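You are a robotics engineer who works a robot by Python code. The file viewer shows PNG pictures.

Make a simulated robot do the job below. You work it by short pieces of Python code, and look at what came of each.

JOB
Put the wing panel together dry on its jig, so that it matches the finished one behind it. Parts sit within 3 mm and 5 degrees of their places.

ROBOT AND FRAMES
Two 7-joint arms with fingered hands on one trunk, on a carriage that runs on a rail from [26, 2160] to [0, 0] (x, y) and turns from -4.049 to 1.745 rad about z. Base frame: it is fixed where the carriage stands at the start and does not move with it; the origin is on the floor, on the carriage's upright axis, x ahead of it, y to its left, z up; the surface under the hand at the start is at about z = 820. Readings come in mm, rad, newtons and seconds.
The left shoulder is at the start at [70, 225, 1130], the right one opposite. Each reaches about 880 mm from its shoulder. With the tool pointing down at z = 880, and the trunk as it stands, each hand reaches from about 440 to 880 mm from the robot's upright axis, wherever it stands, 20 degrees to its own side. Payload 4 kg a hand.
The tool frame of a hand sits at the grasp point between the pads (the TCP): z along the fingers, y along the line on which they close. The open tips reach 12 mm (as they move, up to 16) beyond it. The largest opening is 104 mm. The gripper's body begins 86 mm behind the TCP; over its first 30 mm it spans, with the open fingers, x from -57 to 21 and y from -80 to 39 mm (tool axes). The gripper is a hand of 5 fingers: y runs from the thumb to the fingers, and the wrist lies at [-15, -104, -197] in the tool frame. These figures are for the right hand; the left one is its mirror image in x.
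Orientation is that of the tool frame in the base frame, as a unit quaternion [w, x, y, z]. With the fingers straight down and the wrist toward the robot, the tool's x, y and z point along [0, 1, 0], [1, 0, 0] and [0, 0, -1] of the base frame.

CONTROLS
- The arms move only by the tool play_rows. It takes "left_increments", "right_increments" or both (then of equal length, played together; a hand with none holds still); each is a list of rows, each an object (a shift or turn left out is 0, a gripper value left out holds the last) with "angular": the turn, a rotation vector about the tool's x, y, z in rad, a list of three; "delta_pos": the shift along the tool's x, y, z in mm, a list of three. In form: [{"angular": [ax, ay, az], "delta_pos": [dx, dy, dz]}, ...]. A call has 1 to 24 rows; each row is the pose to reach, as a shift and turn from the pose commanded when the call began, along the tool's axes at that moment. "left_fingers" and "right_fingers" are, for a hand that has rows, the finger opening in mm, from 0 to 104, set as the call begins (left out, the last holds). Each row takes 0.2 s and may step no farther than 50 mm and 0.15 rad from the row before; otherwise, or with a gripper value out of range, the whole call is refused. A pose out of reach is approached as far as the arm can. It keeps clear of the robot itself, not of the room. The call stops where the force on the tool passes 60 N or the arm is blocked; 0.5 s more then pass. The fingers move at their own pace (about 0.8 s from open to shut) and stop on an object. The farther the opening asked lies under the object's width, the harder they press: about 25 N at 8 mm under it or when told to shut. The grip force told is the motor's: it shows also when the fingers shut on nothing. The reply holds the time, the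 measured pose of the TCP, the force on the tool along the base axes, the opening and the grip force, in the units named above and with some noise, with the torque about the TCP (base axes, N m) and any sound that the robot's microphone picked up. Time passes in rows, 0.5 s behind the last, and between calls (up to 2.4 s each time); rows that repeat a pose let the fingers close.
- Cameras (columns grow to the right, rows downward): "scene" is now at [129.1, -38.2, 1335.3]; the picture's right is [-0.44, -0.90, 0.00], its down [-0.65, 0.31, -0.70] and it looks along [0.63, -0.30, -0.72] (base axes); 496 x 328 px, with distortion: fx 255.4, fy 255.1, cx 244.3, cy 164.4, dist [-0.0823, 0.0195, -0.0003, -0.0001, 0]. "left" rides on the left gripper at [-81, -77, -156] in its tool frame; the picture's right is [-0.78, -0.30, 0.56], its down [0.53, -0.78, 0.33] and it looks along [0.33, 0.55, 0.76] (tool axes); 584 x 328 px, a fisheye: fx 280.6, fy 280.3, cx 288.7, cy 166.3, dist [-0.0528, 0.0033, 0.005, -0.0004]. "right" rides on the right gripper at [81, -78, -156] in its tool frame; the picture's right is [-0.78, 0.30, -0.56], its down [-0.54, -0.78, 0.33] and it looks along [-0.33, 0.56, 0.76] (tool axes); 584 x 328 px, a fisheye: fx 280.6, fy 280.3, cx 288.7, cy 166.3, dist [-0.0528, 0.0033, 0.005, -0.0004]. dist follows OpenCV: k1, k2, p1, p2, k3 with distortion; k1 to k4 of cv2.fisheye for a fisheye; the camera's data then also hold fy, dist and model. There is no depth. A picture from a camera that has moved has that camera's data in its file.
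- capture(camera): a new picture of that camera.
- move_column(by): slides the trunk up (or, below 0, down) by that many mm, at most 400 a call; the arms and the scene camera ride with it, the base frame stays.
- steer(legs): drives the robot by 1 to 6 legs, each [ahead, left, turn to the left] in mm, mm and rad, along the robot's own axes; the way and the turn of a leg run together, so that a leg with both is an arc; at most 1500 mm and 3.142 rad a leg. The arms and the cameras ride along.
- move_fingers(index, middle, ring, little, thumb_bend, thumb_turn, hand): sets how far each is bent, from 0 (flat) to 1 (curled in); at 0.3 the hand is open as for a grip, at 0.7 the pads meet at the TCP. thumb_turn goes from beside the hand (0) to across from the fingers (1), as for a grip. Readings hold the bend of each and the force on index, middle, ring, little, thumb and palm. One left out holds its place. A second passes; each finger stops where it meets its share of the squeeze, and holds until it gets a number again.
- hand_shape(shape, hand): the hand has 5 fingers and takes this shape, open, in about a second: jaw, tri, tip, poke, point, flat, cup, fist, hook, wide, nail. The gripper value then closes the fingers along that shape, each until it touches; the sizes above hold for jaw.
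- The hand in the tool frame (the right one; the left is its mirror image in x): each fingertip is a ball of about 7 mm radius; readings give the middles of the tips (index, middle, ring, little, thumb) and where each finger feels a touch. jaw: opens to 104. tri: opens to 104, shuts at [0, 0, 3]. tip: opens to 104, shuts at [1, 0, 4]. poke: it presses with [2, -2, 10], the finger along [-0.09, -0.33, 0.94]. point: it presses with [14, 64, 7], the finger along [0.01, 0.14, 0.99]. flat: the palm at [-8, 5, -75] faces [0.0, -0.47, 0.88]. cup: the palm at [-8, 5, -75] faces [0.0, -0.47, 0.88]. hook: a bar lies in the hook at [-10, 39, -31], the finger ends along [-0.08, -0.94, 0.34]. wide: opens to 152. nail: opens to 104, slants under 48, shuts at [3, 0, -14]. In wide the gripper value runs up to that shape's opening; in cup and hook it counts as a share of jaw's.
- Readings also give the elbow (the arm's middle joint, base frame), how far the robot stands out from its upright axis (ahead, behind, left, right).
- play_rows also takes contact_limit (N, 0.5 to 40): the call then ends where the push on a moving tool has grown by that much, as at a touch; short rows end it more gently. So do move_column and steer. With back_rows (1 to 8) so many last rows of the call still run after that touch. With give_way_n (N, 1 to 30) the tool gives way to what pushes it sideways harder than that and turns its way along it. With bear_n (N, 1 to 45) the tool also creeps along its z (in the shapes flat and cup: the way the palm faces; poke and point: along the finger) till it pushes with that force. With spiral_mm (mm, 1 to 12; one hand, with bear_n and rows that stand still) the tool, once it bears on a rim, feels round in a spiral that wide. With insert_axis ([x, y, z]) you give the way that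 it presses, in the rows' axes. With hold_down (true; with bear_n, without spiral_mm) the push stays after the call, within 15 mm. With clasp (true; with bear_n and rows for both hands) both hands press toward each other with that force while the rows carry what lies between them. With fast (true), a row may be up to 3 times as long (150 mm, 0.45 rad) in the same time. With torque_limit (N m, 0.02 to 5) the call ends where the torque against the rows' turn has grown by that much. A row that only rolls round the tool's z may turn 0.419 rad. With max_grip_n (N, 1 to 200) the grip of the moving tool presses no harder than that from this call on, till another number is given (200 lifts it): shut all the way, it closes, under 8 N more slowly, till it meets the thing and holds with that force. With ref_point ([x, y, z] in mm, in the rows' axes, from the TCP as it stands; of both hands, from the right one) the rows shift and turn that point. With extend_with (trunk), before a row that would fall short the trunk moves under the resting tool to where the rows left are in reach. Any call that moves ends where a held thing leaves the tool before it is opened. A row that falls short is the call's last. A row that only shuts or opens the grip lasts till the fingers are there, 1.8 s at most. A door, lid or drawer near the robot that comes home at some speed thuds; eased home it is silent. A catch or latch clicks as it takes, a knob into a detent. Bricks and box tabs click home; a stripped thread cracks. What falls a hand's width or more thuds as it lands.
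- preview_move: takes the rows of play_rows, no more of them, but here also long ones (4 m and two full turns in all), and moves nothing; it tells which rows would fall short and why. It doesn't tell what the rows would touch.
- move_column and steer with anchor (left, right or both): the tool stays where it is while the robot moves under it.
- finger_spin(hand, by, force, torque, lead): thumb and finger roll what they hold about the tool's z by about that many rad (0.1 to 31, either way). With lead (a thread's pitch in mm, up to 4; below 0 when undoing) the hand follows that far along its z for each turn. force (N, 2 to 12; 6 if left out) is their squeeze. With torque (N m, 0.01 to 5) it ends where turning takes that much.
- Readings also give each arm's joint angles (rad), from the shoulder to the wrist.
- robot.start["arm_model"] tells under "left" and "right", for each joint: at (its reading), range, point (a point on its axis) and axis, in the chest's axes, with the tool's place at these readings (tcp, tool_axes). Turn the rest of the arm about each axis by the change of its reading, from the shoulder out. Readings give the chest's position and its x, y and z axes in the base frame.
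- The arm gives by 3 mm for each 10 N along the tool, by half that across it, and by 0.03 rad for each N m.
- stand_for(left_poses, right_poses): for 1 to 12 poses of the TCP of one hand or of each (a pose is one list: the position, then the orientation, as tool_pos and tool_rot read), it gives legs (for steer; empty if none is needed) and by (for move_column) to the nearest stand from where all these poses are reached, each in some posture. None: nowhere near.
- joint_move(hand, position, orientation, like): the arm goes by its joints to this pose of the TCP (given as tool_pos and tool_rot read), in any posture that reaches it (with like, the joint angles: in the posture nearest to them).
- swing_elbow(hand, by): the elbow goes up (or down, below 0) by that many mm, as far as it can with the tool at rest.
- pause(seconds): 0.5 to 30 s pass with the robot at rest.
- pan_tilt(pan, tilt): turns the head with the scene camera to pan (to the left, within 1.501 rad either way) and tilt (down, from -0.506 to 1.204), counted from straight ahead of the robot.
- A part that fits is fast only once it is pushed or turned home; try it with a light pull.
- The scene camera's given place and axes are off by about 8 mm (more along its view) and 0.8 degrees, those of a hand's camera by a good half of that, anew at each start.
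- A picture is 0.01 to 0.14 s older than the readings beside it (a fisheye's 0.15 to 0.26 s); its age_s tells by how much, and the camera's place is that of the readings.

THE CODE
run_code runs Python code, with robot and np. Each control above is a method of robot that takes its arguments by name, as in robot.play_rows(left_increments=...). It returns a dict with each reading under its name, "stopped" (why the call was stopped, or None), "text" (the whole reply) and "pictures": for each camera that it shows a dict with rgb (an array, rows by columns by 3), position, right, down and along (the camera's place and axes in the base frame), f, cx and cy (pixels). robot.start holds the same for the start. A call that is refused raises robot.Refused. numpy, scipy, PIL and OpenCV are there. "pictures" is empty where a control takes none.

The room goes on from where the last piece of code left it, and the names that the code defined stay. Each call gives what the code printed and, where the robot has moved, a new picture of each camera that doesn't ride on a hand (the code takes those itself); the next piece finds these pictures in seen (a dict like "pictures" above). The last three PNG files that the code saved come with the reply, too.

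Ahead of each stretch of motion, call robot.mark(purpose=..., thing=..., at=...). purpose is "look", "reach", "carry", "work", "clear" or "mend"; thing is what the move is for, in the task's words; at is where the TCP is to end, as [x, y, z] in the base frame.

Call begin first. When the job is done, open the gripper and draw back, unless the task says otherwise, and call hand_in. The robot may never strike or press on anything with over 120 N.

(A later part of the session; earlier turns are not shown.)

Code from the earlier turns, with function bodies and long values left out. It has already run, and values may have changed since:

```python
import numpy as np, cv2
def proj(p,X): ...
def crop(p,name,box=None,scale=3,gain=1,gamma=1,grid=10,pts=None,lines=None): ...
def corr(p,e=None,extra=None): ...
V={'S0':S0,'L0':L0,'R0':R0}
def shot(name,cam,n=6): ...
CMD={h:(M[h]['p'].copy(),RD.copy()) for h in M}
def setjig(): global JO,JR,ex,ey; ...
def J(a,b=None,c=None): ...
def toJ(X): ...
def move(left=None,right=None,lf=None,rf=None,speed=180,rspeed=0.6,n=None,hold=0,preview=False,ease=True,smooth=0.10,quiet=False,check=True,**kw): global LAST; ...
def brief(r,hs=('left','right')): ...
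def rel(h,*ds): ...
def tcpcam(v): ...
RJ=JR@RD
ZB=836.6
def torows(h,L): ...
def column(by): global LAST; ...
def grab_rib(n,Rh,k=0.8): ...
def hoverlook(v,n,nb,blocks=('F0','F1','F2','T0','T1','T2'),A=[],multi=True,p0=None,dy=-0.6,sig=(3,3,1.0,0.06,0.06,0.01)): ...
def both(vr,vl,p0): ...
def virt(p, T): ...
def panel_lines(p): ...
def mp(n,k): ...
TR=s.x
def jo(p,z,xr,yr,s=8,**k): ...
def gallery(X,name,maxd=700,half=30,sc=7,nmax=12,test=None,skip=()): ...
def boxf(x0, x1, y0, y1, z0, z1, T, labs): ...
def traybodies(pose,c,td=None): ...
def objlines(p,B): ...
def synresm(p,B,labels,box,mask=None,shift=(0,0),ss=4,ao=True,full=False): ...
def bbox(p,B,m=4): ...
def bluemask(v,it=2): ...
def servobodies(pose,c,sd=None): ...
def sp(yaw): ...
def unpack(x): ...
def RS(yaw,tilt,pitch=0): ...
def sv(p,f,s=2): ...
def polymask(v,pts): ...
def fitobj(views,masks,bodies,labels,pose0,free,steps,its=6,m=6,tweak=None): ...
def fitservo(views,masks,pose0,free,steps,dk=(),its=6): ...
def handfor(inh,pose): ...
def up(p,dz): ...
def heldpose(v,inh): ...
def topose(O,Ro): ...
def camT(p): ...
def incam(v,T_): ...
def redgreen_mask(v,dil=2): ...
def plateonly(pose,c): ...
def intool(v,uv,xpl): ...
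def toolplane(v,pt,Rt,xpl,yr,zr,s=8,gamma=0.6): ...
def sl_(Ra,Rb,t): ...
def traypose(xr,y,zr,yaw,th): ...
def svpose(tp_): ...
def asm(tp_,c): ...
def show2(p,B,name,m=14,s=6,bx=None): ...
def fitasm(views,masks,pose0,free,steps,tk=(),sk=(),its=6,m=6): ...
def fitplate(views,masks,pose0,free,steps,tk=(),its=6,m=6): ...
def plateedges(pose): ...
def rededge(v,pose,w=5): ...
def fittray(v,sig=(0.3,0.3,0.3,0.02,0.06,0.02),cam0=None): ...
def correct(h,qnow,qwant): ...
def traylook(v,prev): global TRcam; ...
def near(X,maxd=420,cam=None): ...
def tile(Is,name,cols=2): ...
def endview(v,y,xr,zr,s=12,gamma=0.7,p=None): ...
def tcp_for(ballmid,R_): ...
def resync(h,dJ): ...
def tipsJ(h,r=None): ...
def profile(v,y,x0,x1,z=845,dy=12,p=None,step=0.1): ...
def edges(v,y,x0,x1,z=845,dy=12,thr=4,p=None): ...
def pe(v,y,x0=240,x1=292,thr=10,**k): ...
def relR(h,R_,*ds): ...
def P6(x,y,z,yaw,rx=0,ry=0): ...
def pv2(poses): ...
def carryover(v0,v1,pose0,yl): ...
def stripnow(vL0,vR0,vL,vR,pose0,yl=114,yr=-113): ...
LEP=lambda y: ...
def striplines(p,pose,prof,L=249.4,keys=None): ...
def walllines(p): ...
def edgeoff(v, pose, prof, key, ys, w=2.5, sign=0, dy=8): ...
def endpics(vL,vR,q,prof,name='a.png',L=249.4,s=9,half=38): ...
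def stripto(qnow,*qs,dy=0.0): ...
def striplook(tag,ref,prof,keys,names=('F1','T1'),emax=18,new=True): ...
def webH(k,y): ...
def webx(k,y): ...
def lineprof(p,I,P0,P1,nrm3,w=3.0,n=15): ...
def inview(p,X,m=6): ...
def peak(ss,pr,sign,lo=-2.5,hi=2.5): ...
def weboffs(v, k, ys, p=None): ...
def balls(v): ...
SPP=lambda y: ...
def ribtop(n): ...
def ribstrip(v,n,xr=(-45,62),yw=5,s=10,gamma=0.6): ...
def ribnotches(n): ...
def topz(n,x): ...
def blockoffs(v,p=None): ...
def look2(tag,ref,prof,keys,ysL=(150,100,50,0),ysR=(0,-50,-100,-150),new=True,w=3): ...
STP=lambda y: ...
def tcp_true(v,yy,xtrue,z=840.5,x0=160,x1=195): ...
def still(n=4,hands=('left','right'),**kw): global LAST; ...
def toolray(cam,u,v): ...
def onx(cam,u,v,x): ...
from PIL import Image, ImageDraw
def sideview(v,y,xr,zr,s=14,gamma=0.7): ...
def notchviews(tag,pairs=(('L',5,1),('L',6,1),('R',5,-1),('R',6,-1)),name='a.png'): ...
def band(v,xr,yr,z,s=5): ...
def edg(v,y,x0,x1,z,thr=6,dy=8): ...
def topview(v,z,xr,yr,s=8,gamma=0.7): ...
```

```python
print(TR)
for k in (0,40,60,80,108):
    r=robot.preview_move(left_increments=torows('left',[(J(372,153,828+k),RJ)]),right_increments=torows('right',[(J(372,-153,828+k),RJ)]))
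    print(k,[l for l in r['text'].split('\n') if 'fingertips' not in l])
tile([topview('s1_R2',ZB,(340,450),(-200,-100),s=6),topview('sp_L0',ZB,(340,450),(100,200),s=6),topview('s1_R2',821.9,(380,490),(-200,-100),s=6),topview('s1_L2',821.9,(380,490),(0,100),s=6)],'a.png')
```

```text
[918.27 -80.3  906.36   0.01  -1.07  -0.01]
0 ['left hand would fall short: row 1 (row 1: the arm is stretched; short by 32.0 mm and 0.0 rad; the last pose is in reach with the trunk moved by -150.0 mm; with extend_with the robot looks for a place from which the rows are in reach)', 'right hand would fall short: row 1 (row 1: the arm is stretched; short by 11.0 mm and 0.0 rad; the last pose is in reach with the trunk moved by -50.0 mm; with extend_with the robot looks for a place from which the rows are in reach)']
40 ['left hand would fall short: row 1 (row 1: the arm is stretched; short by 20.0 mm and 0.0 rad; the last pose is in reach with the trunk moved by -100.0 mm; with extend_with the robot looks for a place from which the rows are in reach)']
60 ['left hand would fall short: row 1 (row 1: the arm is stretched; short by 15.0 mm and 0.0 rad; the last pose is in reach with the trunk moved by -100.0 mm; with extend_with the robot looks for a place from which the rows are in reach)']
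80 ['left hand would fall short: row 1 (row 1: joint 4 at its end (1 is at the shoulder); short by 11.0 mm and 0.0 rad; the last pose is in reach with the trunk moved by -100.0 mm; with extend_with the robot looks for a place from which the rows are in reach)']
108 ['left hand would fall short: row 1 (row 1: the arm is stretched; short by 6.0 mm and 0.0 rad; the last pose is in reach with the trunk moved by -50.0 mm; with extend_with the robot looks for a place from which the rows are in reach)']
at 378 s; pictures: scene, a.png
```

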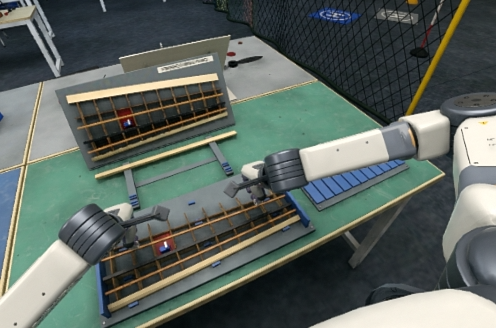

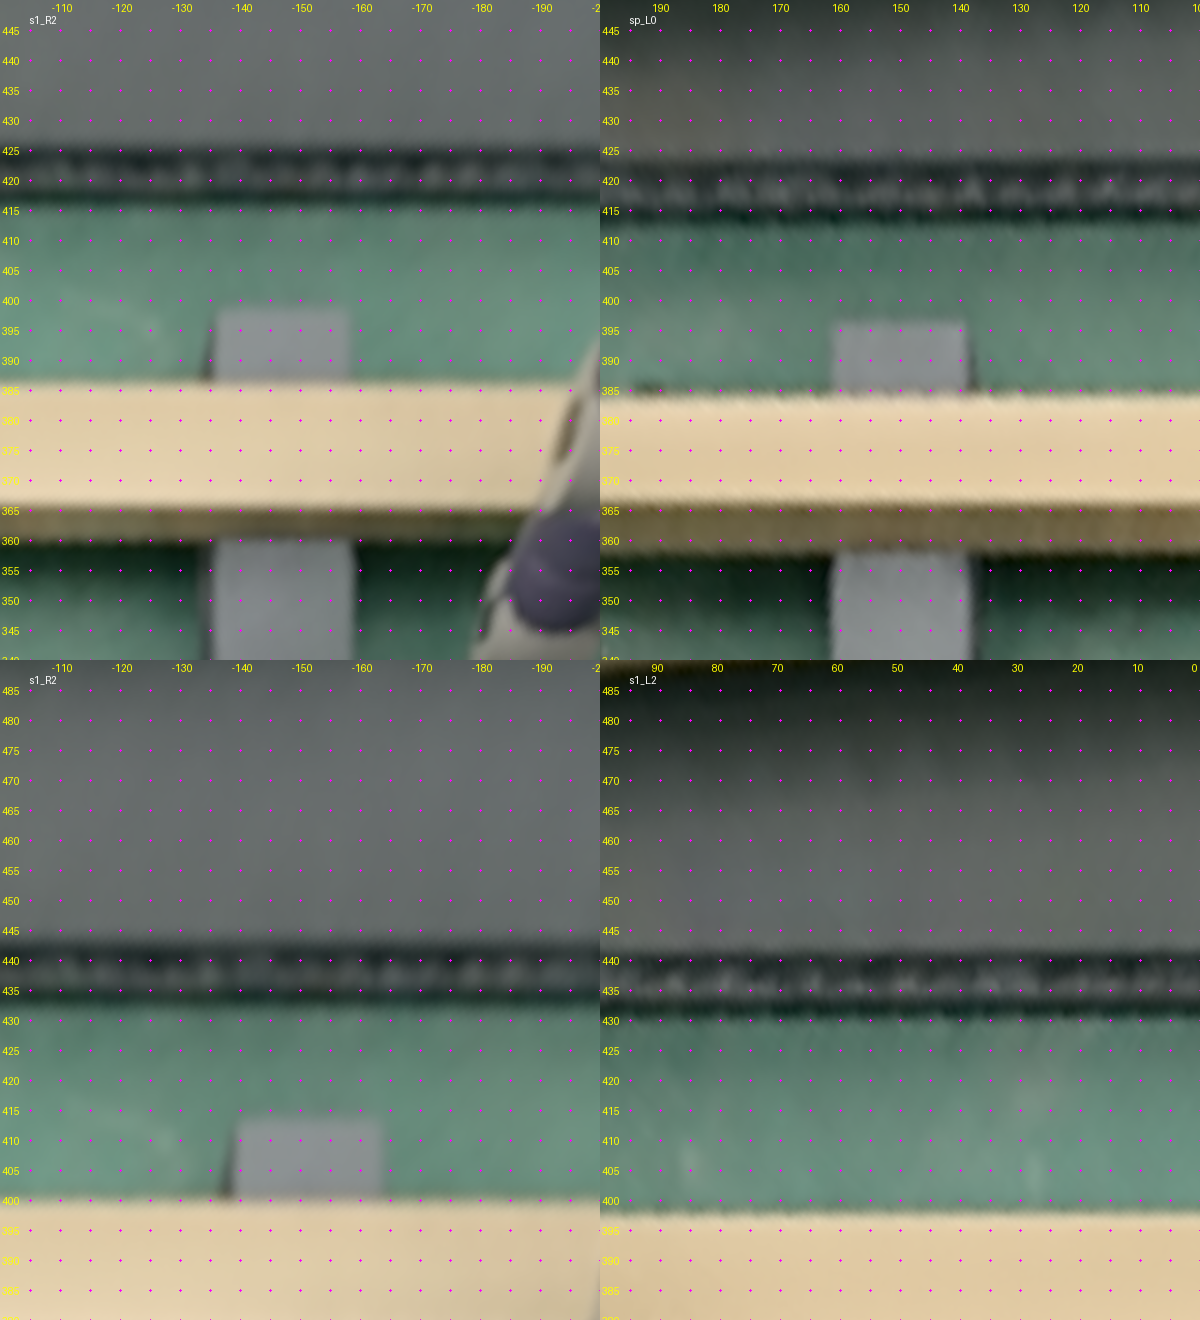

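```python
for t in (0,15):
    R_=RS(0,t,0);print(t,(JR.T@R_@np.array([15,-104,-197])).round(1))
for k in ('le_L1','le_L2','le_L6','le_L7','le_R1','le_R2','le_R7','sp_L0','sp_L1','sp_L2','sp_R1','sp_R2','s1_L1','s1_L2','s1_R1','sv_R3','sv_R4'):
    t=np.array(V[k]['tips']);print(k,t[0],t[4],'gap',round(np.linalg.norm(t[0]-t[4])-14,1))
print('PIP',onx('s1_L2',259.5,160.5,-9),'DIP',onx('s1_L2',284.5,189,-9),'thumb IP',onx('s1_L2',296,234,-9))
print('nail PIP',onx('rs_aL',245.5,137,-10))
```

```text
0 [-104.   15.  197.]
15 [-104.   -36.5  194.2]
le_L1 [ 0.5 17.1  4.5] [ -0.3 -19.2   3. ] gap 22.3
le_L2 [-1.6  8.9  3.9] [ -0.2 -10.4   3. ] gap 5.4
le_L6 [-0.3 17.5  4.4] [  0.4 -19.1   2.8] gap 22.6
le_L7 [-0.5 12.8  3.8] [  0.  -10.3   3.2] gap 9.1
le_R1 [-0.2 17.8  4.3] [  0.5 -19.    3.4] gap 22.8
le_R2 [ 1.9 10.1  2.8] [ -0.3 -10.3   2.9] gap 6.5
le_R7 [1.3 9.  4. ] [ -0.2 -13.2   2.5] gap 8.3
sp_L0 [-0.2 15.8  4.3] [  0.  -16.8   2.6] gap 18.6
sp_L1 [-0.2 15.8  4.3] [  0.  -16.8   2.6] gap 18.6
sp_L2 [-1.3  7.3  3.7] [  0.1 -10.8   3.2] gap 4.2
sp_R1 [ 0.1 16.   3.6] [ -0.5 -16.8   2.5] gap 18.8
sp_R2 [1.5 7.9 4.7] [  1.5 -10.    1.8] gap 4.1
s1_L1 [ 0.1 14.7  3.9] [  0.  -16.1   3.1] gap 16.8
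s1_L2 [-1.7  8.7  3.8] [ 0.5 -8.5  3.1] gap 3.4
s1_R1 [ 1.4 15.1  5. ] [  0.5 -15.2   3. ] gap 16.4
sv_R3 [ 0.1 17.3  4.4] [  0.1 -16.2   2.3] gap 19.6
sv_R4 [ 0.1 17.3  4.4] [  0.1 -16.2   2.3] gap 19.6
PIP [ -9.   30.4 -31.1] DIP [ -9.   14.9 -10.3] thumb IP [ -9.  -19.9 -15.9]
nail PIP [-10.   45.  -41.5]
at 378 s; pictures: none, as the robot has not moved
```

```python
import re
def short(h,pos,R_):
    r=robot.preview_move(**{h+'_increments':torows(h,[(pos,R_)])});m=re.search(r'short by ([\d.]+) mm',r['text']);return float(m.group(1)) if m else 0
for t in (0,10,20,28):
    print('tilt',t,[(k,[short('left',J(372+ex,108,841+k),RS(0,-t,-1)) for ex in (0,25)],[short('right',J(372+ex,-108,841+k),RS(0,t,-1)) for ex in (0,25)]) for k in (58,108,148)])
# ends of the trailing edge
tile([topview('rs_bL',ZB+3,(340,400),(210,280),s=8),topview('rs_bR',ZB+3,(340,400),(-280,-210),s=8),topview('rs_lL',ZB+3,(340,400),(210,280),s=8),topview('rs_lR',ZB+3,(340,400),(-280,-210),s=8)],'a.png')
```

```text
tilt 0 [(58, [20.0, 45.0], [0, 13.0]), (108, [11.0, 36.0], [0, 3.0]), (148, [6.0, 32.0], [0, 0])]
tilt 10 [(58, [15.0, 39.0], [0, 13.0]), (108, [4.0, 30.0], [0, 3.0]), (148, [0, 25.0], [0, 0])]
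tilt 20 [(58, [11.0, 36.0], [0, 17.0]), (108, [0, 26.0], [0, 6.0]), (148, [0, 20.0], [0, 0])]
tilt 28 [(58, [11.0, 36.0], [0, 21.0]), (108, [0, 25.0], [0, 10.0]), (148, [0, 18.0], [0, 3.0])]
at 378 s; pictures: scene, a.png
```

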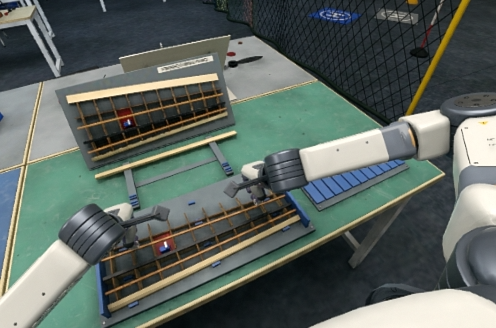

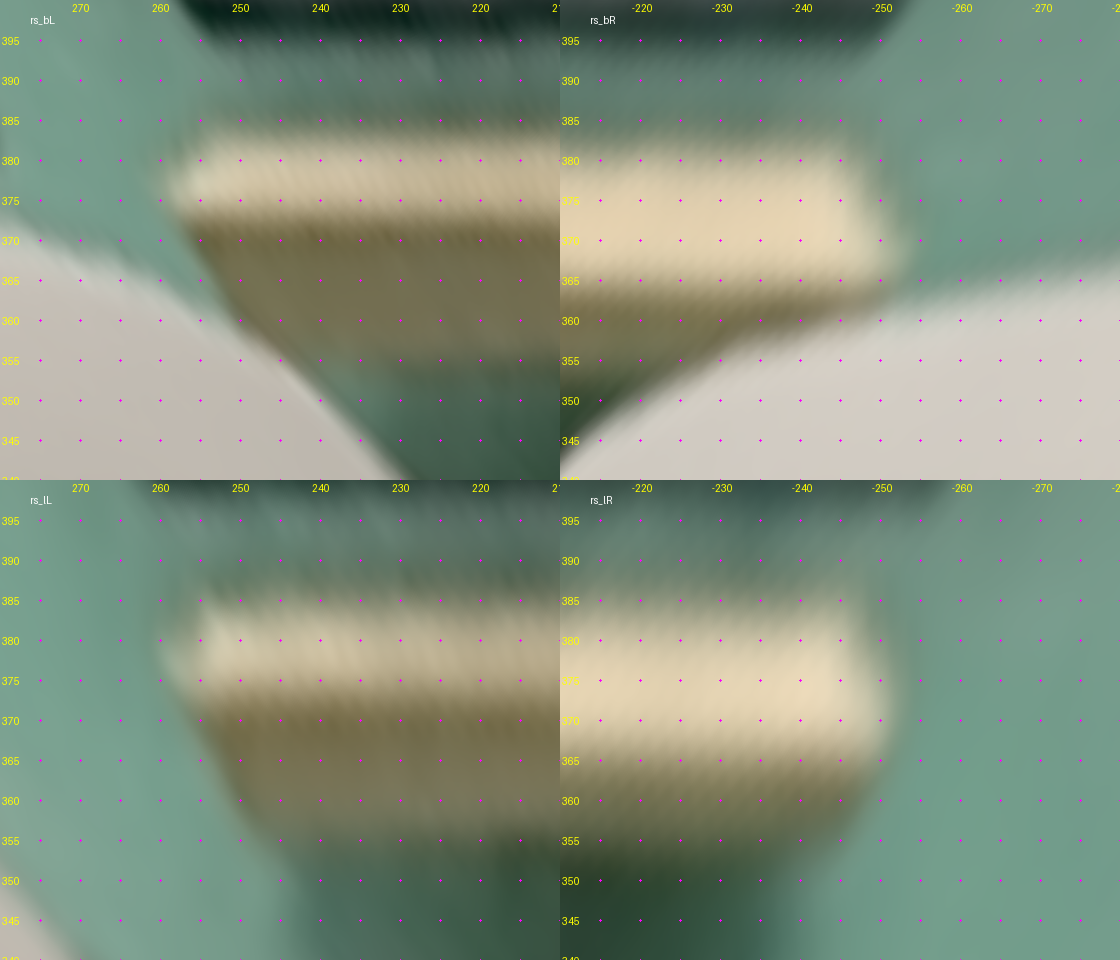

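```python
RTL,RTR=RS(0,-20,-2),RS(0,10,-2)
tL,tR=J(372.5,105,840.8),J(372.5,-104,841.0)
print(robot.preview_move(left_increments=torows('left',[(tL+[0,0,170],RTL),(tL+[0,0,148],RTL)]),right_increments=torows('right',[(tR+[0,0,170],RTR),(tR+[0,0,148],RTR)]))['text'])
robot.mark(purpose="reach",thing="trailing edge",at=[float(v) for v in tL])
LAST=robot.hand_shape(shape='tip',hand='left');LAST=robot.hand_shape(shape='tip',hand='right')
move(left=[(tL+[0,0,170],RTL)],right=[(tR+[0,0,170],RTR)],lf=37,rf=37,speed=180)
print(LAST['left_elbow'],LAST['right_elbow'],LAST['left_joint angles'],LAST['right_joint angles'])
shot('te_aL','left',8);shot('te_aR','right',8)
sv(V['te_aL'],'a.png');sv(V['te_aR'],'b.png')
```

```text
every row is in reach
left fingertips at the last pose, as now bent (base frame): [[826.0, 24.0, 1001.0], [810.0, 46.0, 1028.0], [807.0, 64.0, 1030.0], [806.0, 77.0, 1033.0], [801.0, 25.0, 1002.0]]
right fingertips at the last pose, as now bent (base frame): [[822.0, -185.0, 1003.0], [804.0, -203.0, 1034.0], [801.0, -220.0, 1039.0], [799.0, -232.0, 1044.0], [798.0, -186.0, 1004.0]]
left J [ 372.01  101.62 1007.2 ] err [-0.49 -3.38 -3.6 ] [ 0.23  0.53 -0.55] F [ 0.6 -0.8  0.3] T [ 0.03 -0.04 -0.03] gap 37.8 grip 0.1 ff [0.0, 0.0, 0.1, 0.0, 0.1, 0.0]
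right J [ 370.49 -105.82 1010.5 ] err [-2.01 -1.82 -0.5 ] [0.16 0.2  0.01] F [-1.1 -0.4  0.8] T [ 0.03  0.01 -0.04] gap 38.6 grip 0.1 ff [0.2, 0.0, 0.0, 0.0, 0.0, 0.1]
[400.4, 199.9, 1168.1] [393.5, -330.4, 1219.3] [1.302, -0.037, -0.716, 0.476, 0.747, -0.934, 0.424] [1.485, 0.374, -1.529, 0.744, 1.363, -0.834, 0.508]
at 383 s; pictures: scene, a.png, b.png
```

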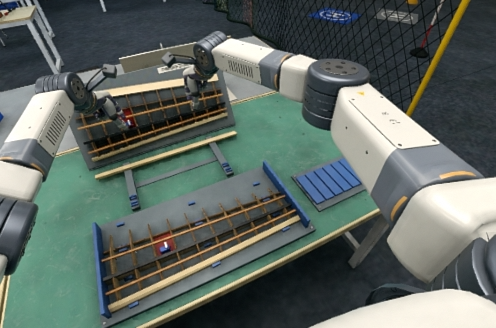

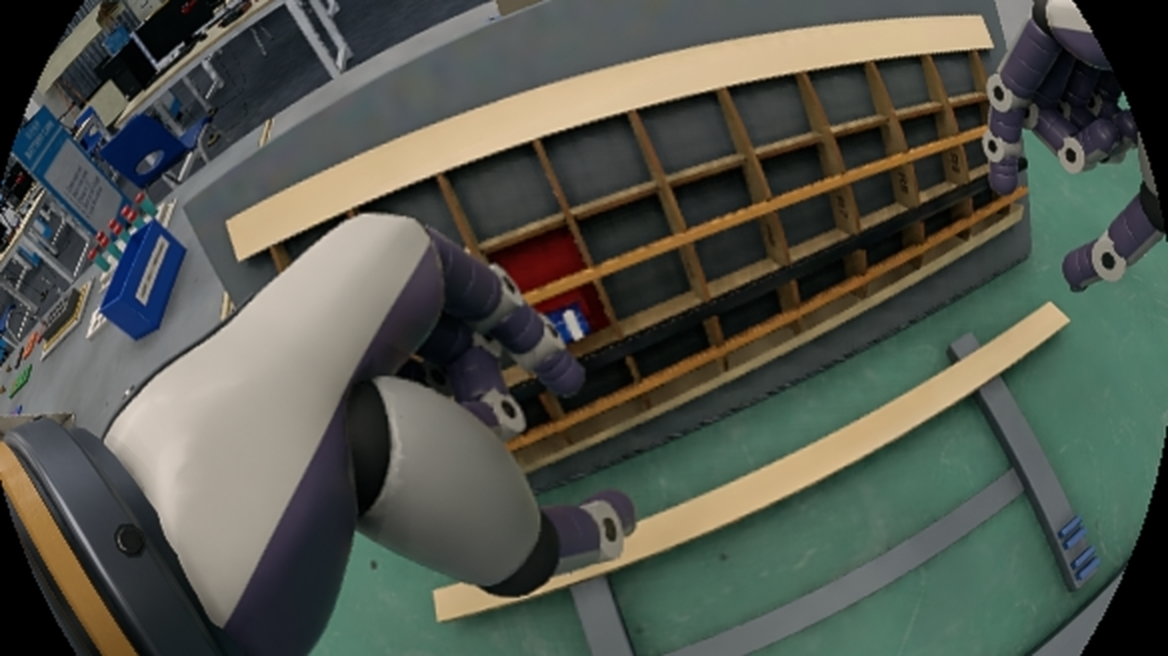

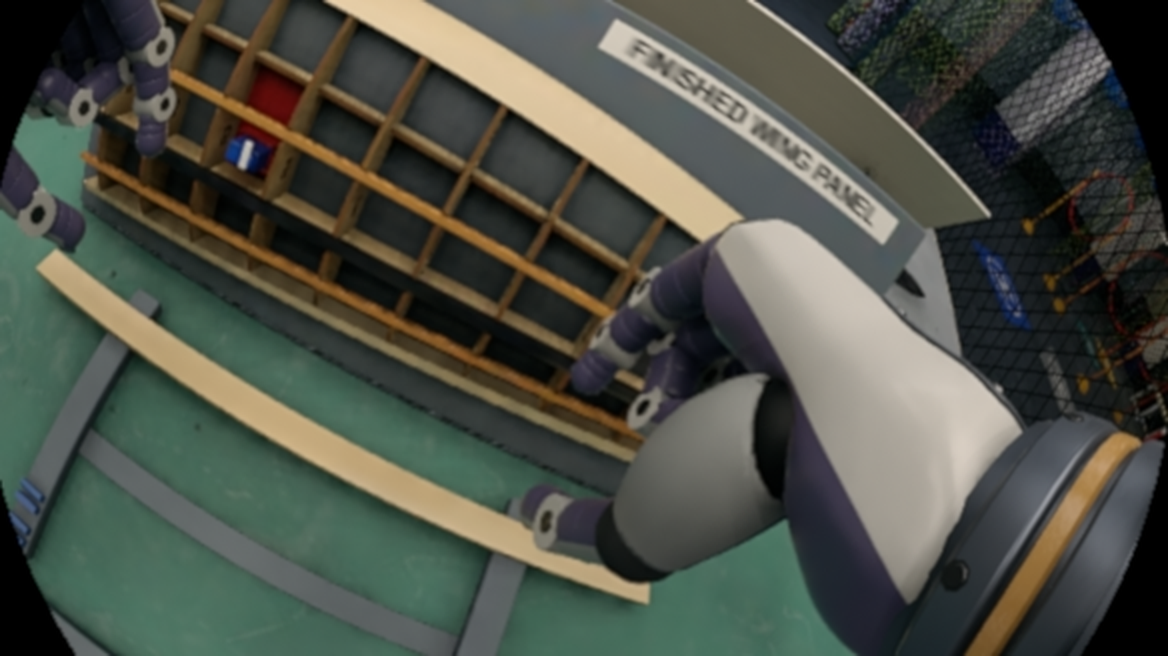

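```python
tile([topview('te_aL',ZB+3,(345,400),(215,275),s=8),topview('te_aL',ZB+3,(345,400),(-275,-215),s=8),topview('te_aR',ZB+3,(345,400),(215,275),s=8),topview('te_aR',ZB+3,(345,400),(-275,-215),s=8)],'a.png')
column(-148)
shot('te_bL','left',8);shot('te_bR','right',8)
sv(V['te_bL'],'b.png');sv(V['te_bR'],'c.png')
for v,ys in (('te_bL',(70,30,-20,-70)),('te_bR',(-60,-20,20,60))):
    print(v,toJ(V[v]['position']).round(1),toJ(tcpcam(v)[0]).round(1),toJ(V[v]['tp']).round(1))
    for y in ys: e,s=edg(v,y,350,395,ZB,thr=12);print('  ',y,round(s,3),[(float(a),b) for a,b in e])
```

```text
left J [374.52 100.86 859.9 ] err [ 2.02 -4.14 -2.9 ] [-0.02  0.62 -0.49] F [ 0.  -0.5 -0.1] T [-0.03  0.   -0.01] gap 37.8 grip 0.1 ff [0.0, 0.0, 0.0, 0.1, 0.0, 0.1]
right J [ 371.18 -105.11  864.5 ] err [-1.32 -1.11  1.5 ] [ 0.24  0.13 -0.15] F [ 0.4 -0.4 -0.9] T [0.01 0.   0.01] gap 38.6 grip 0.0 ff [0.1, 0.1, 0.0, 0.1, 0.0, 0.1]
chest 1243.4 [-0.6, -0.3, 1094.1]
te_bL [ 292.4   79.9 1034.2] [373.5 102.6 861.8] [374.5 100.9 859.9]
   70 0.392 [(359.0, 35), (362.0, 77), (384.1, -72)]
   30 0.392 [(359.1, 37), (361.9, 77), (384.1, -73)]
   -20 0.392 [(353.5, -7), (359.2, 37), (361.9, 74), (384.2, -72)]
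   -70 0.392 [(354.0, -7), (359.2, 34), (361.9, 68), (384.4, -69), (386.1, -2)]
te_bR [ 288.7  -52.6 1029.2] [ 370.6 -105.5  864.1] [ 371.2 -105.1  864.5]
   -60 0.429 [(359.3, 26), (362.3, 61), (384.4, -53)]
   -20 0.429 [(354.2, -7), (359.4, 27), (362.4, 61), (384.5, -56)]
   20 0.429 [(354.3, -6), (359.4, 30), (362.5, 59), (384.5, -57)]
   60 0.429 [(354.7, -8), (359.3, 31), (362.6, 58), (384.6, -57)]
at 385 s; pictures: scene, a.png, b.png, c.png
```

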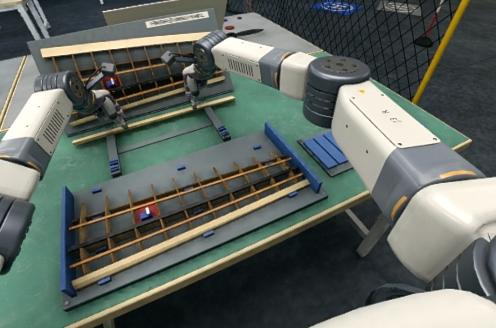

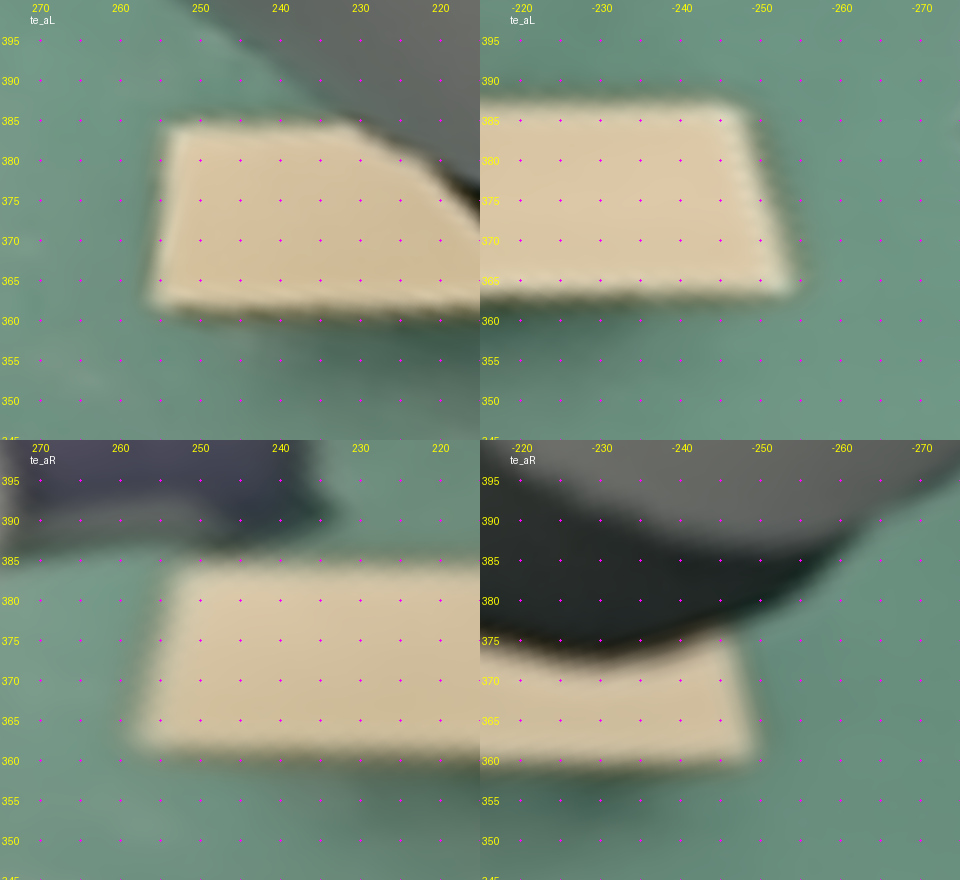

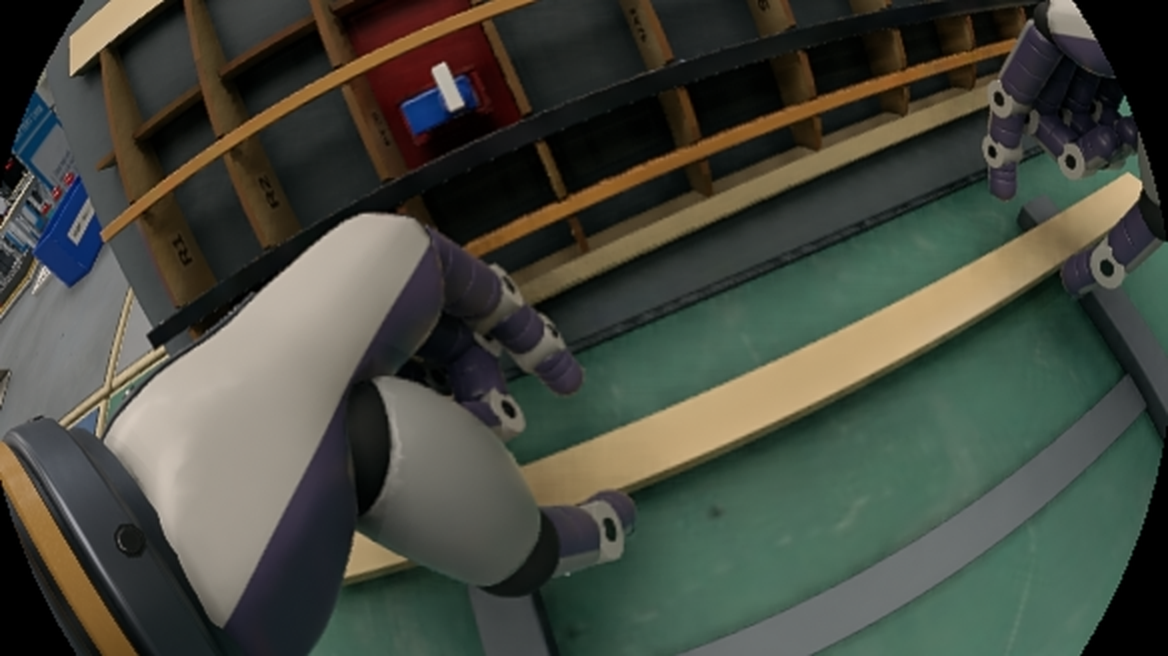

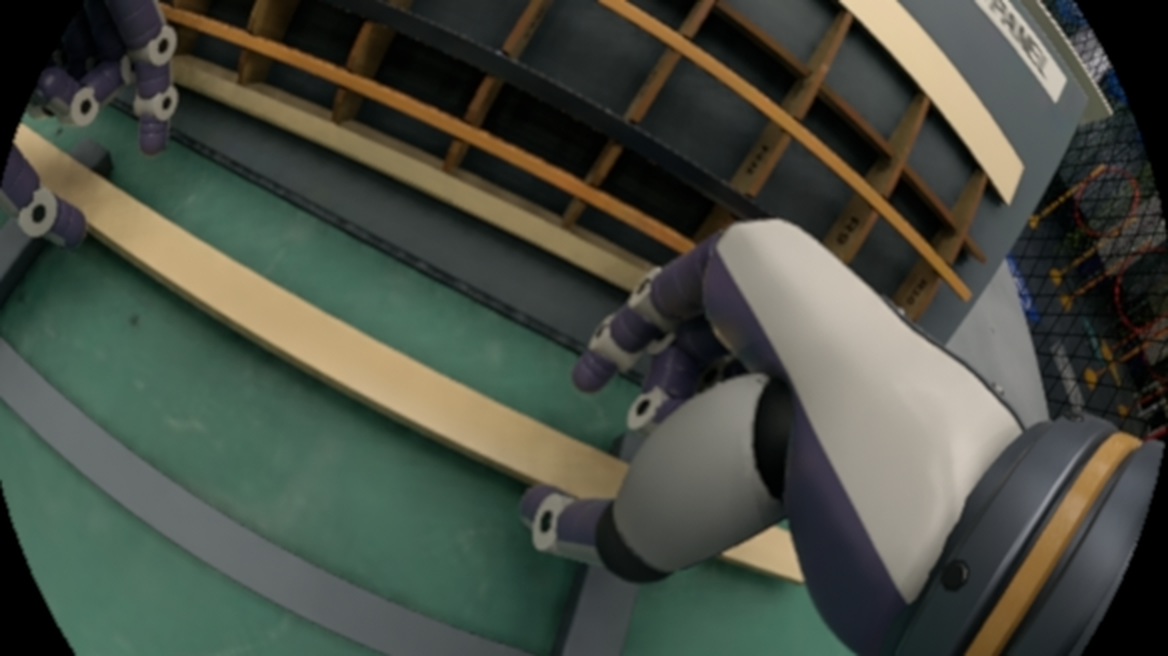

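```python
def TEP(y): return {'FB':(0,0),'FT':(0,7.7+0.0065*y),'BT':(24.3,1.4),'BB':(24.3,0)}
def tipcam(v):
    t,R_=tcpcam(v);T=np.array(V[v]['tips']);return toJ(t+R_@T[0]).round(1),toJ(t+R_@T[4]).round(1)
for h,v in (('left','te_bL'),('right','te_bR')): print(h,tipsJ(h)[0],tipsJ(h)[4],tipcam(v))
move(left=rel('left',(-1.2,1.0,-20.5)),right=rel('right',(1.2,0,-22.8)),speed=40)
shot('te_cL','left',8);shot('te_cR','right',8)
for h,v in (('left','te_cL'),('right','te_cR')): print(h,tipsJ(h)[0],tipsJ(h)[4],tipcam(v))
for v,ys in (('te_cL',(70,30,-20,-70)),('te_cR',(-60,-20,20,60))):
    for y in ys: e,s=edg(v,y,350,395,ZB,thr=12);print('  ',v,y,round(s,3),[(float(a),b) for a,b in e])
tile([crop(V['te_cL'],None,box=(240,150,360,280),scale=5,gamma=0.7,grid=0),crop(V['te_cL'],None,box=(464,50,584,180),scale=5,gamma=0.7,grid=0),crop(V['te_cR'],None,box=(0,20,120,150),scale=5,gamma=0.7,grid=0),crop(V['te_cR'],None,box=(220,150,340,280),scale=5,gamma=0.7,grid=0)],'a.png')
```

```text
Traceback (most recent call last):
  File "code285", line 4, in <module>
    for h,v in (('left','te_bL'),('right','te_bR')): print(h,tipsJ(h)[0],tipsJ(h)[4],tipcam(v))
                                                                         ~~~~~~~~^^^
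IndexError: list index out of range
at 385 s; pictures: none, as the robot has not moved
```

```python
for h,v in (('left','te_bL'),('right','te_bR')): print(h,tipsJ(h),tipcam(v))
move(left=rel('left',(-1.2,1.0,-20.5)),right=rel('right',(1.2,0,-22.8)),speed=40)
shot('te_cL','left',8);shot('te_cR','right',8)
for h,v in (('left','te_cL'),('right','te_cR')): print(h,tipsJ(h),tipcam(v))
for v,ys in (('te_cL',(70,30,-20,-70)),('te_cR',(-60,-20,20,60))):
    for y in ys: e,s=edg(v,y,350,395,ZB,thr=12);print('  ',v,y,round(s,3),[(float(a),b) for a,b in e])
tile([crop(V['te_cL'],None,box=(240,150,360,280),scale=5,gamma=0.7,grid=0),crop(V['te_cL'],None,box=(464,50,584,180),scale=5,gamma=0.7,grid=0),crop(V['te_cR'],None,box=(0,20,120,150),scale=5,gamma=0.7,grid=0),crop(V['te_cR'],None,box=(220,150,340,280),scale=5,gamma=0.7,grid=0)],'a.png')
```

```text
left [[400.1, 99.6, 857.0], [347.2, 99.3, 857.2]] (array([399.1, 101.3, 858.9]), array([346.2, 101.1, 859.1]))
right [[395.9, -104.9, 861.9], [343.7, -103.9, 860.3]] (array([ 395.3, -105.3,  861.5]), array([ 343.1, -104.2,  860. ]))
left J [374.18 103.65 839.2 ] err [ 2.88 -2.35 -3.1 ] [-0.09  0.69 -0.58] F [ 0.1 -0.5 -1.4] T [-0.01 -0.01  0.  ] gap 37.8 grip 0.1 ff [0.0, 0.0, 0.0, 0.0, 0.0, 0.0]
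right J [ 374.29 -105.67  840.4 ] err [ 0.59 -1.67  0.2 ] [ 0.25  0.29 -0.14] F [-0.5  0.1 -0.7] T [-0.01  0.02 -0.01] gap 38.6 grip 0.1 ff [0.0, 0.1, 0.1, 0.0, 0.0, 0.1]
left [[399.7, 102.3, 836.3], [346.8, 102.2, 836.5]] (array([399. , 102. , 836.7]), array([346.1, 101.9, 836.9]))
right [[400.9, -105.6, 837.4], [346.8, -104.4, 836.3]] (array([ 399.3, -106.1,  836.5]), array([ 345.2, -104.9,  835.5]))
   te_cL 70 0.444 [(352.2, -7), (358.9, 39), (362.2, 82), (383.4, -80)]
   te_cL 30 0.444 [(352.7, -7), (359.0, 43), (362.2, 81), (383.5, -78)]
   te_cL -20 0.444 [(353.4, -8), (359.2, 43), (362.2, 81), (383.6, -78)]
   te_cL -70 0.444 [(354.3, -7), (359.3, 43), (362.1, 80), (383.8, -75)]
   te_cR -60 0.477 [(355.0, -6), (359.6, 33), (362.9, 69), (384.6, -60)]
   te_cR -20 0.477 [(359.7, 32), (363.0, 68), (384.7, -64)]
   te_cR 20 0.477 [(354.8, -6), (359.6, 36), (363.1, 65), (384.6, -63)]
   te_cR 60 0.477 [(355.3, -7), (359.6, 35), (363.3, 64), (384.6, -65)]
at 386 s; pictures: scene, a.png
```

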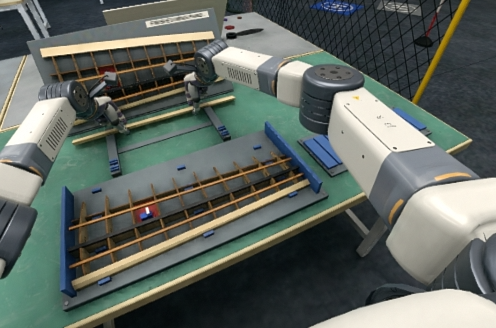

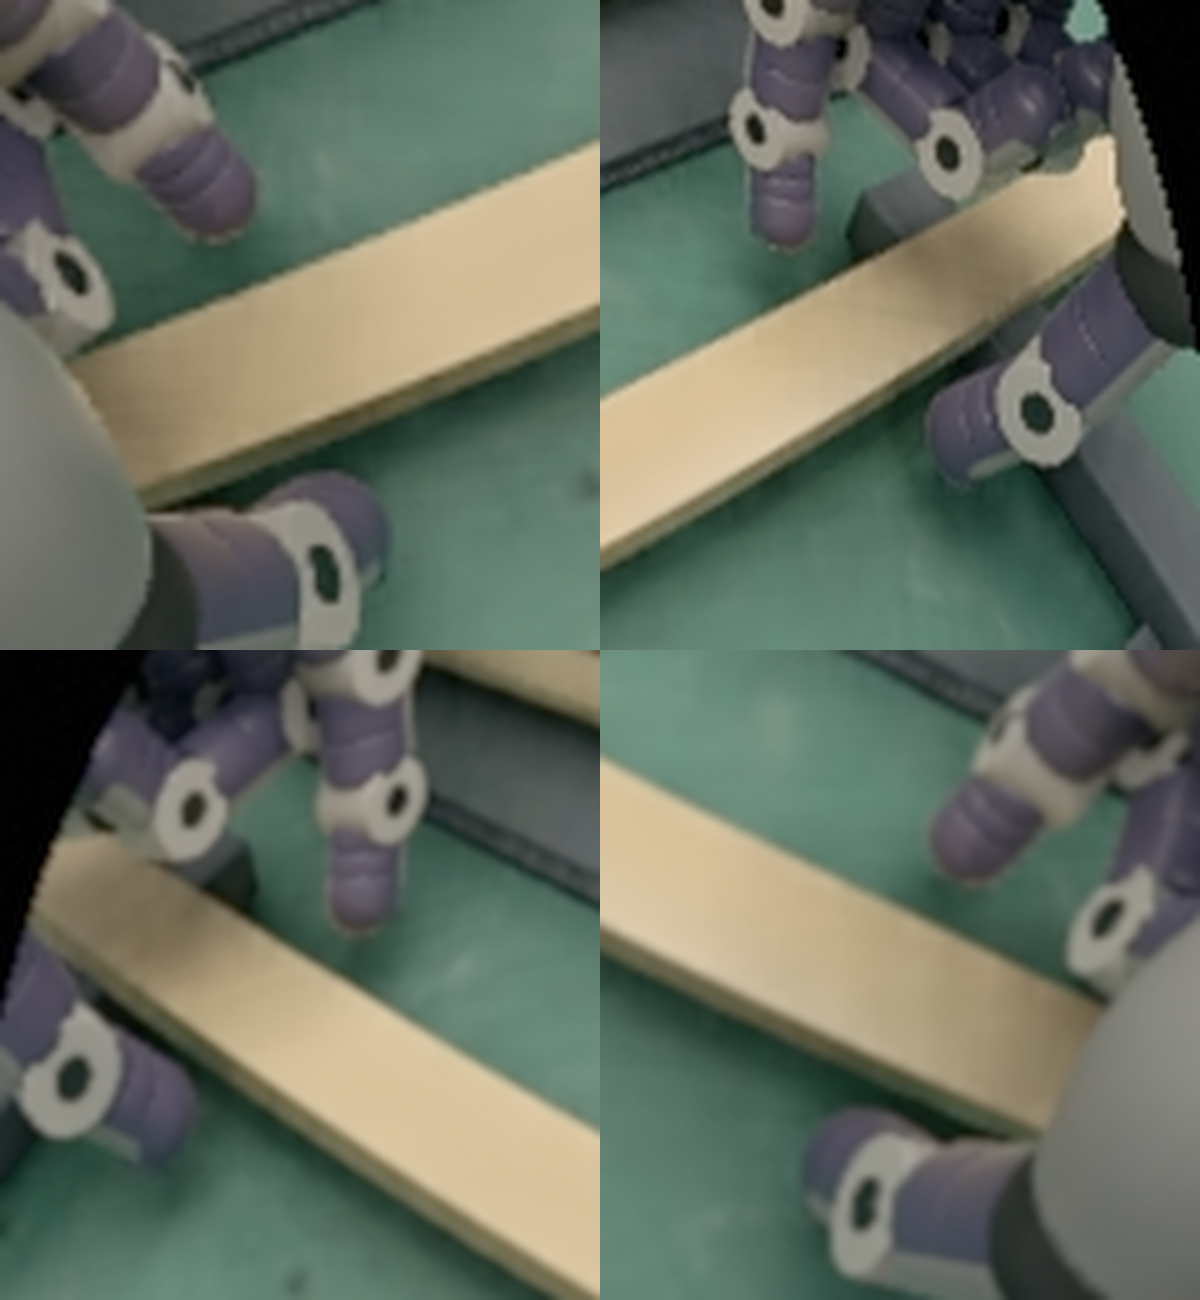

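```python
move(left=rel('left',(-1.3,0,1.9)),right=rel('right',(-1.2,0,1.9)),n=2,hold=6,lf=0,rf=0,max_grip_n=5)
for h in ('left','right'):
    print(h,LAST[h+'_finger_gap'],LAST[h+'_finger forces'],LAST.get(h+'_touch'),LAST[h+'_fingertips'][0],LAST[h+'_fingertips'][4])
shot('te_dL','left',8);shot('te_dR','right',8)
for h,v in (('left','te_dL'),('right','te_dR')): print(h,tipsJ(h),tipcam(v))
for v,ys in (('te_dL',(70,30,-20,-70)),('te_dR',(-60,-20,20,60))):
    for y in ys: e,s=edg(v,y,350,395,ZB,thr=12);print('  ',v,y,round(s,3),[(float(a),b) for a,b in e])
tile([crop(V['te_dL'],None,box=(240,150,360,280),scale=5,gamma=0.7,grid=0),crop(V['te_dL'],None,box=(464,50,584,180),scale=5,gamma=0.7,grid=0),crop(V['te_dR'],None,box=(0,20,120,150),scale=5,gamma=0.7,grid=0),crop(V['te_dR'],None,box=(220,150,340,280),scale=5,gamma=0.7,grid=0)],'a.png')
```

```text
left J [371.49 102.82 843.7 ] err [ 1.49 -3.18 -0.5 ] [-0.1   0.38 -0.45] F [-0.5 -0.6  2.9] T [ 0.02 -0.04 -0.03] gap 16.3 grip 4.2 ff [4.6, 0.1, 0.0, 0.0, 3.7, 0.0]
right J [ 371.2  -106.51  845.6 ] err [-1.3  -2.51  3.5 ] [ 0.24  0.13 -0.15] F [-0.9  0.7  2.3] T [ 0.03 -0.04  0.01] gap 16.2 grip 5.3 ff [3.8, 0.0, 0.0, 0.1, 4.2, 0.0]
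left 16.3 [4.6, 0.1, 0.0, 0.0, 3.7, 0.0] [[-0.1, 9.1, 8.1], None, None, None, [-0.2, -11.4, 3.9]] [-1.0, 12.4, 4.3] [0.0, -17.3, 2.8]
right 16.2 [3.8, 0.0, 0.0, 0.1, 4.2, 0.0] [[-1.9, 10.5, 9.5], None, None, None, [-0.2, -10.6, 4.1]] [1.0, 12.9, 2.9] [-1.2, -15.7, 3.3]
left [[384.0, 100.5, 840.3], [354.3, 101.8, 840.6]] (array([384. , 101.2, 841. ]), array([354.3, 102.5, 841.3]))
right [[384.2, -105.1, 843.3], [355.6, -107.0, 841.6]] (array([ 384.2, -103.9,  842.1]), array([ 355.6, -105.7,  840.4]))
   te_dL 70 0.449 [(353.6, -7), (360.5, 50), (364.9, 71), (384.5, -74)]
   te_dL 30 0.449 [(354.3, -8), (360.8, 51), (365.1, 68), (384.8, -72)]
   te_dL -20 0.449 [(355.3, -8), (361.3, 50), (365.3, 71), (385.3, -74)]
   te_dL -70 0.449 [(356.6, -7), (361.7, 49), (365.6, 70), (385.7, -72)]
   te_dR -60 0.475 [(362.1, 37), (366.4, 59), (386.3, -56)]
   te_dR -20 0.475 [(356.2, -7), (361.9, 41), (366.3, 56), (386.1, -58)]
   te_dR 20 0.475 [(356.0, -7), (361.6, 41), (366.2, 53), (385.8, -58)]
   te_dR 60 0.475 [(356.3, -6), (361.3, 41), (366.1, 53), (385.6, -60)]
at 388 s; pictures: scene, a.png
```

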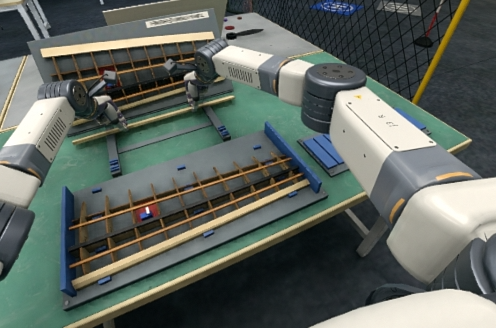

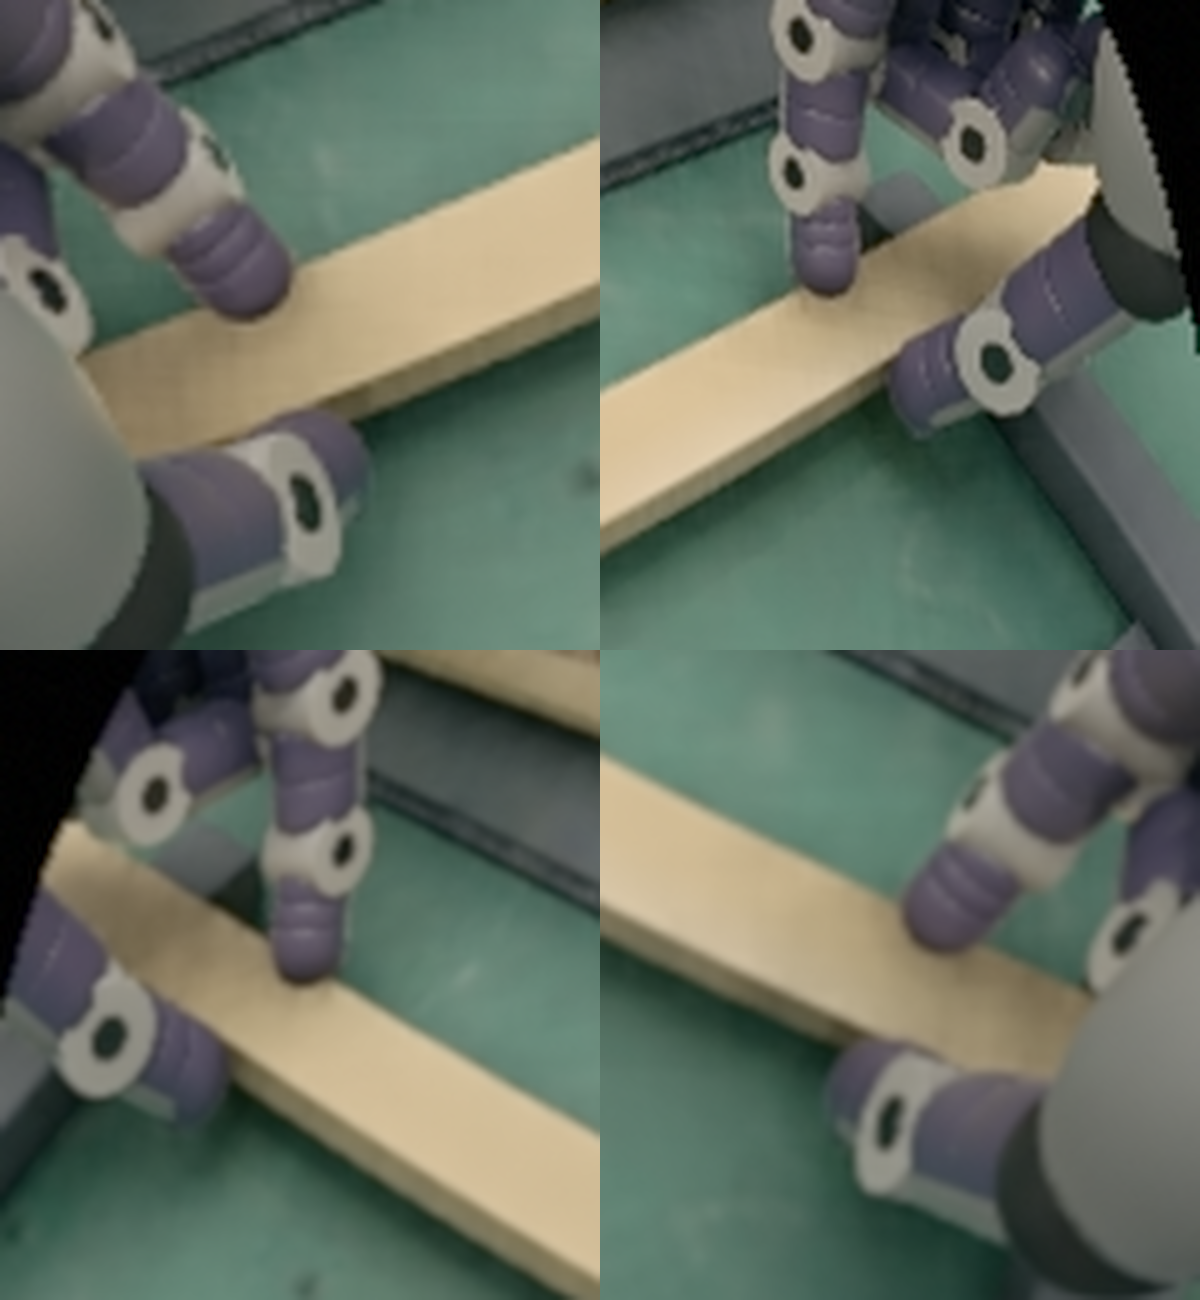

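```python
robot.mark(purpose="mend",thing="trailing edge",at=[float(v) for v in CMD['left'][0]+[1,0,-3.5]])
def rowsfor(h,ds): return torows(h,[(CMD[h][0]+JR@np.array(d_,float),CMD[h][1]) for d_ in ds])
dl,dr=np.array([1.0,0,-3.4]),np.array([1.0,0,-3.8])
LAST=robot.play_rows(left_increments=rowsfor('left',[dl*0,dl*0,dl*.5,dl]),right_increments=rowsfor('right',[dr*0,dr*0,dr*.5,dr]),left_fingers=33,right_fingers=33)
resync('left',dl);resync('right',dr);brief(LAST)
shot('te_eL','left',8);shot('te_eR','right',8)
for h,v in (('left','te_eL'),('right','te_eR')): print(h,tipsJ(h),tipcam(v))
for v,ys in (('te_eL',(70,30,-20,-70)),('te_eR',(-60,-20,20,60))):
    for y in ys: e,s=edg(v,y,350,395,ZB,thr=12);print('  ',v,y,round(s,3),[(float(a),b) for a,b in e])
tile([crop(V['te_eL'],None,box=(240,150,360,280),scale=5,gamma=0.7,grid=0),crop(V['te_eL'],None,box=(464,50,584,180),scale=5,gamma=0.7,grid=0),crop(V['te_eR'],None,box=(0,20,120,150),scale=5,gamma=0.7,grid=0),crop(V['te_eR'],None,box=(220,150,340,280),scale=5,gamma=0.7,grid=0)],'a.png')
```

```text
left J [370.08 103.5  839.1 ] err [-0.92 -2.5  -1.7 ] [-0.01  0.64 -0.41] F [ 0.1 -0.2  0.3] T [ 0.01 -0.02  0.03] gap 34.4 grip 0.0 ff [0.0, 0.0, 0.0, 0.0, 0.0, 0.0]
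right J [ 371.19 -106.31  838.8 ] err [-2.31 -2.31  0.5 ] [ 0.16  0.06 -0.24] F [-0.1  0.5  1.2] T [-0.01  0.03 -0.01] gap 34.0 grip 0.1 ff [0.0, 0.0, 0.0, 0.0, 0.0, 0.0]
left [[393.3, 103.0, 836.0], [346.7, 101.8, 835.5]] (array([396.1, 102.6, 835.6]), array([349.5, 101.4, 835.1]))
right [[395.3, -106.0, 835.6], [346.1, -105.4, 834.8]] (array([ 395.6, -105.3,  835.5]), array([ 346.4, -104.6,  834.7]))
   te_eL 70 0.45 [(353.8, -7), (355.9, -6), (360.6, 42), (364.0, 84), (385.5, -80)]
   te_eL 30 0.45 [(354.4, -7), (356.1, -7), (360.9, 45), (364.3, 83), (385.8, -78)]
   te_eL -20 0.45 [(355.6, -9), (361.4, 45), (364.5, 83), (386.3, -78)]
   te_eL -70 0.45 [(356.7, -7), (361.8, 44), (364.8, 83), (386.7, -82), (388.4, -2)]
   te_eR -60 0.491 [(353.7, -6), (360.1, 33), (363.5, 67), (385.2, -59)]
   te_eR -20 0.491 [(355.2, -6), (359.9, 35), (363.4, 65), (385.0, -62)]
   te_eR 20 0.491 [(354.3, -6), (359.6, 35), (363.2, 65), (384.8, -60)]
   te_eR 60 0.491 [(354.9, -7), (359.3, 36), (363.1, 62), (384.6, -64)]
at 390 s; pictures: scene, a.png
```

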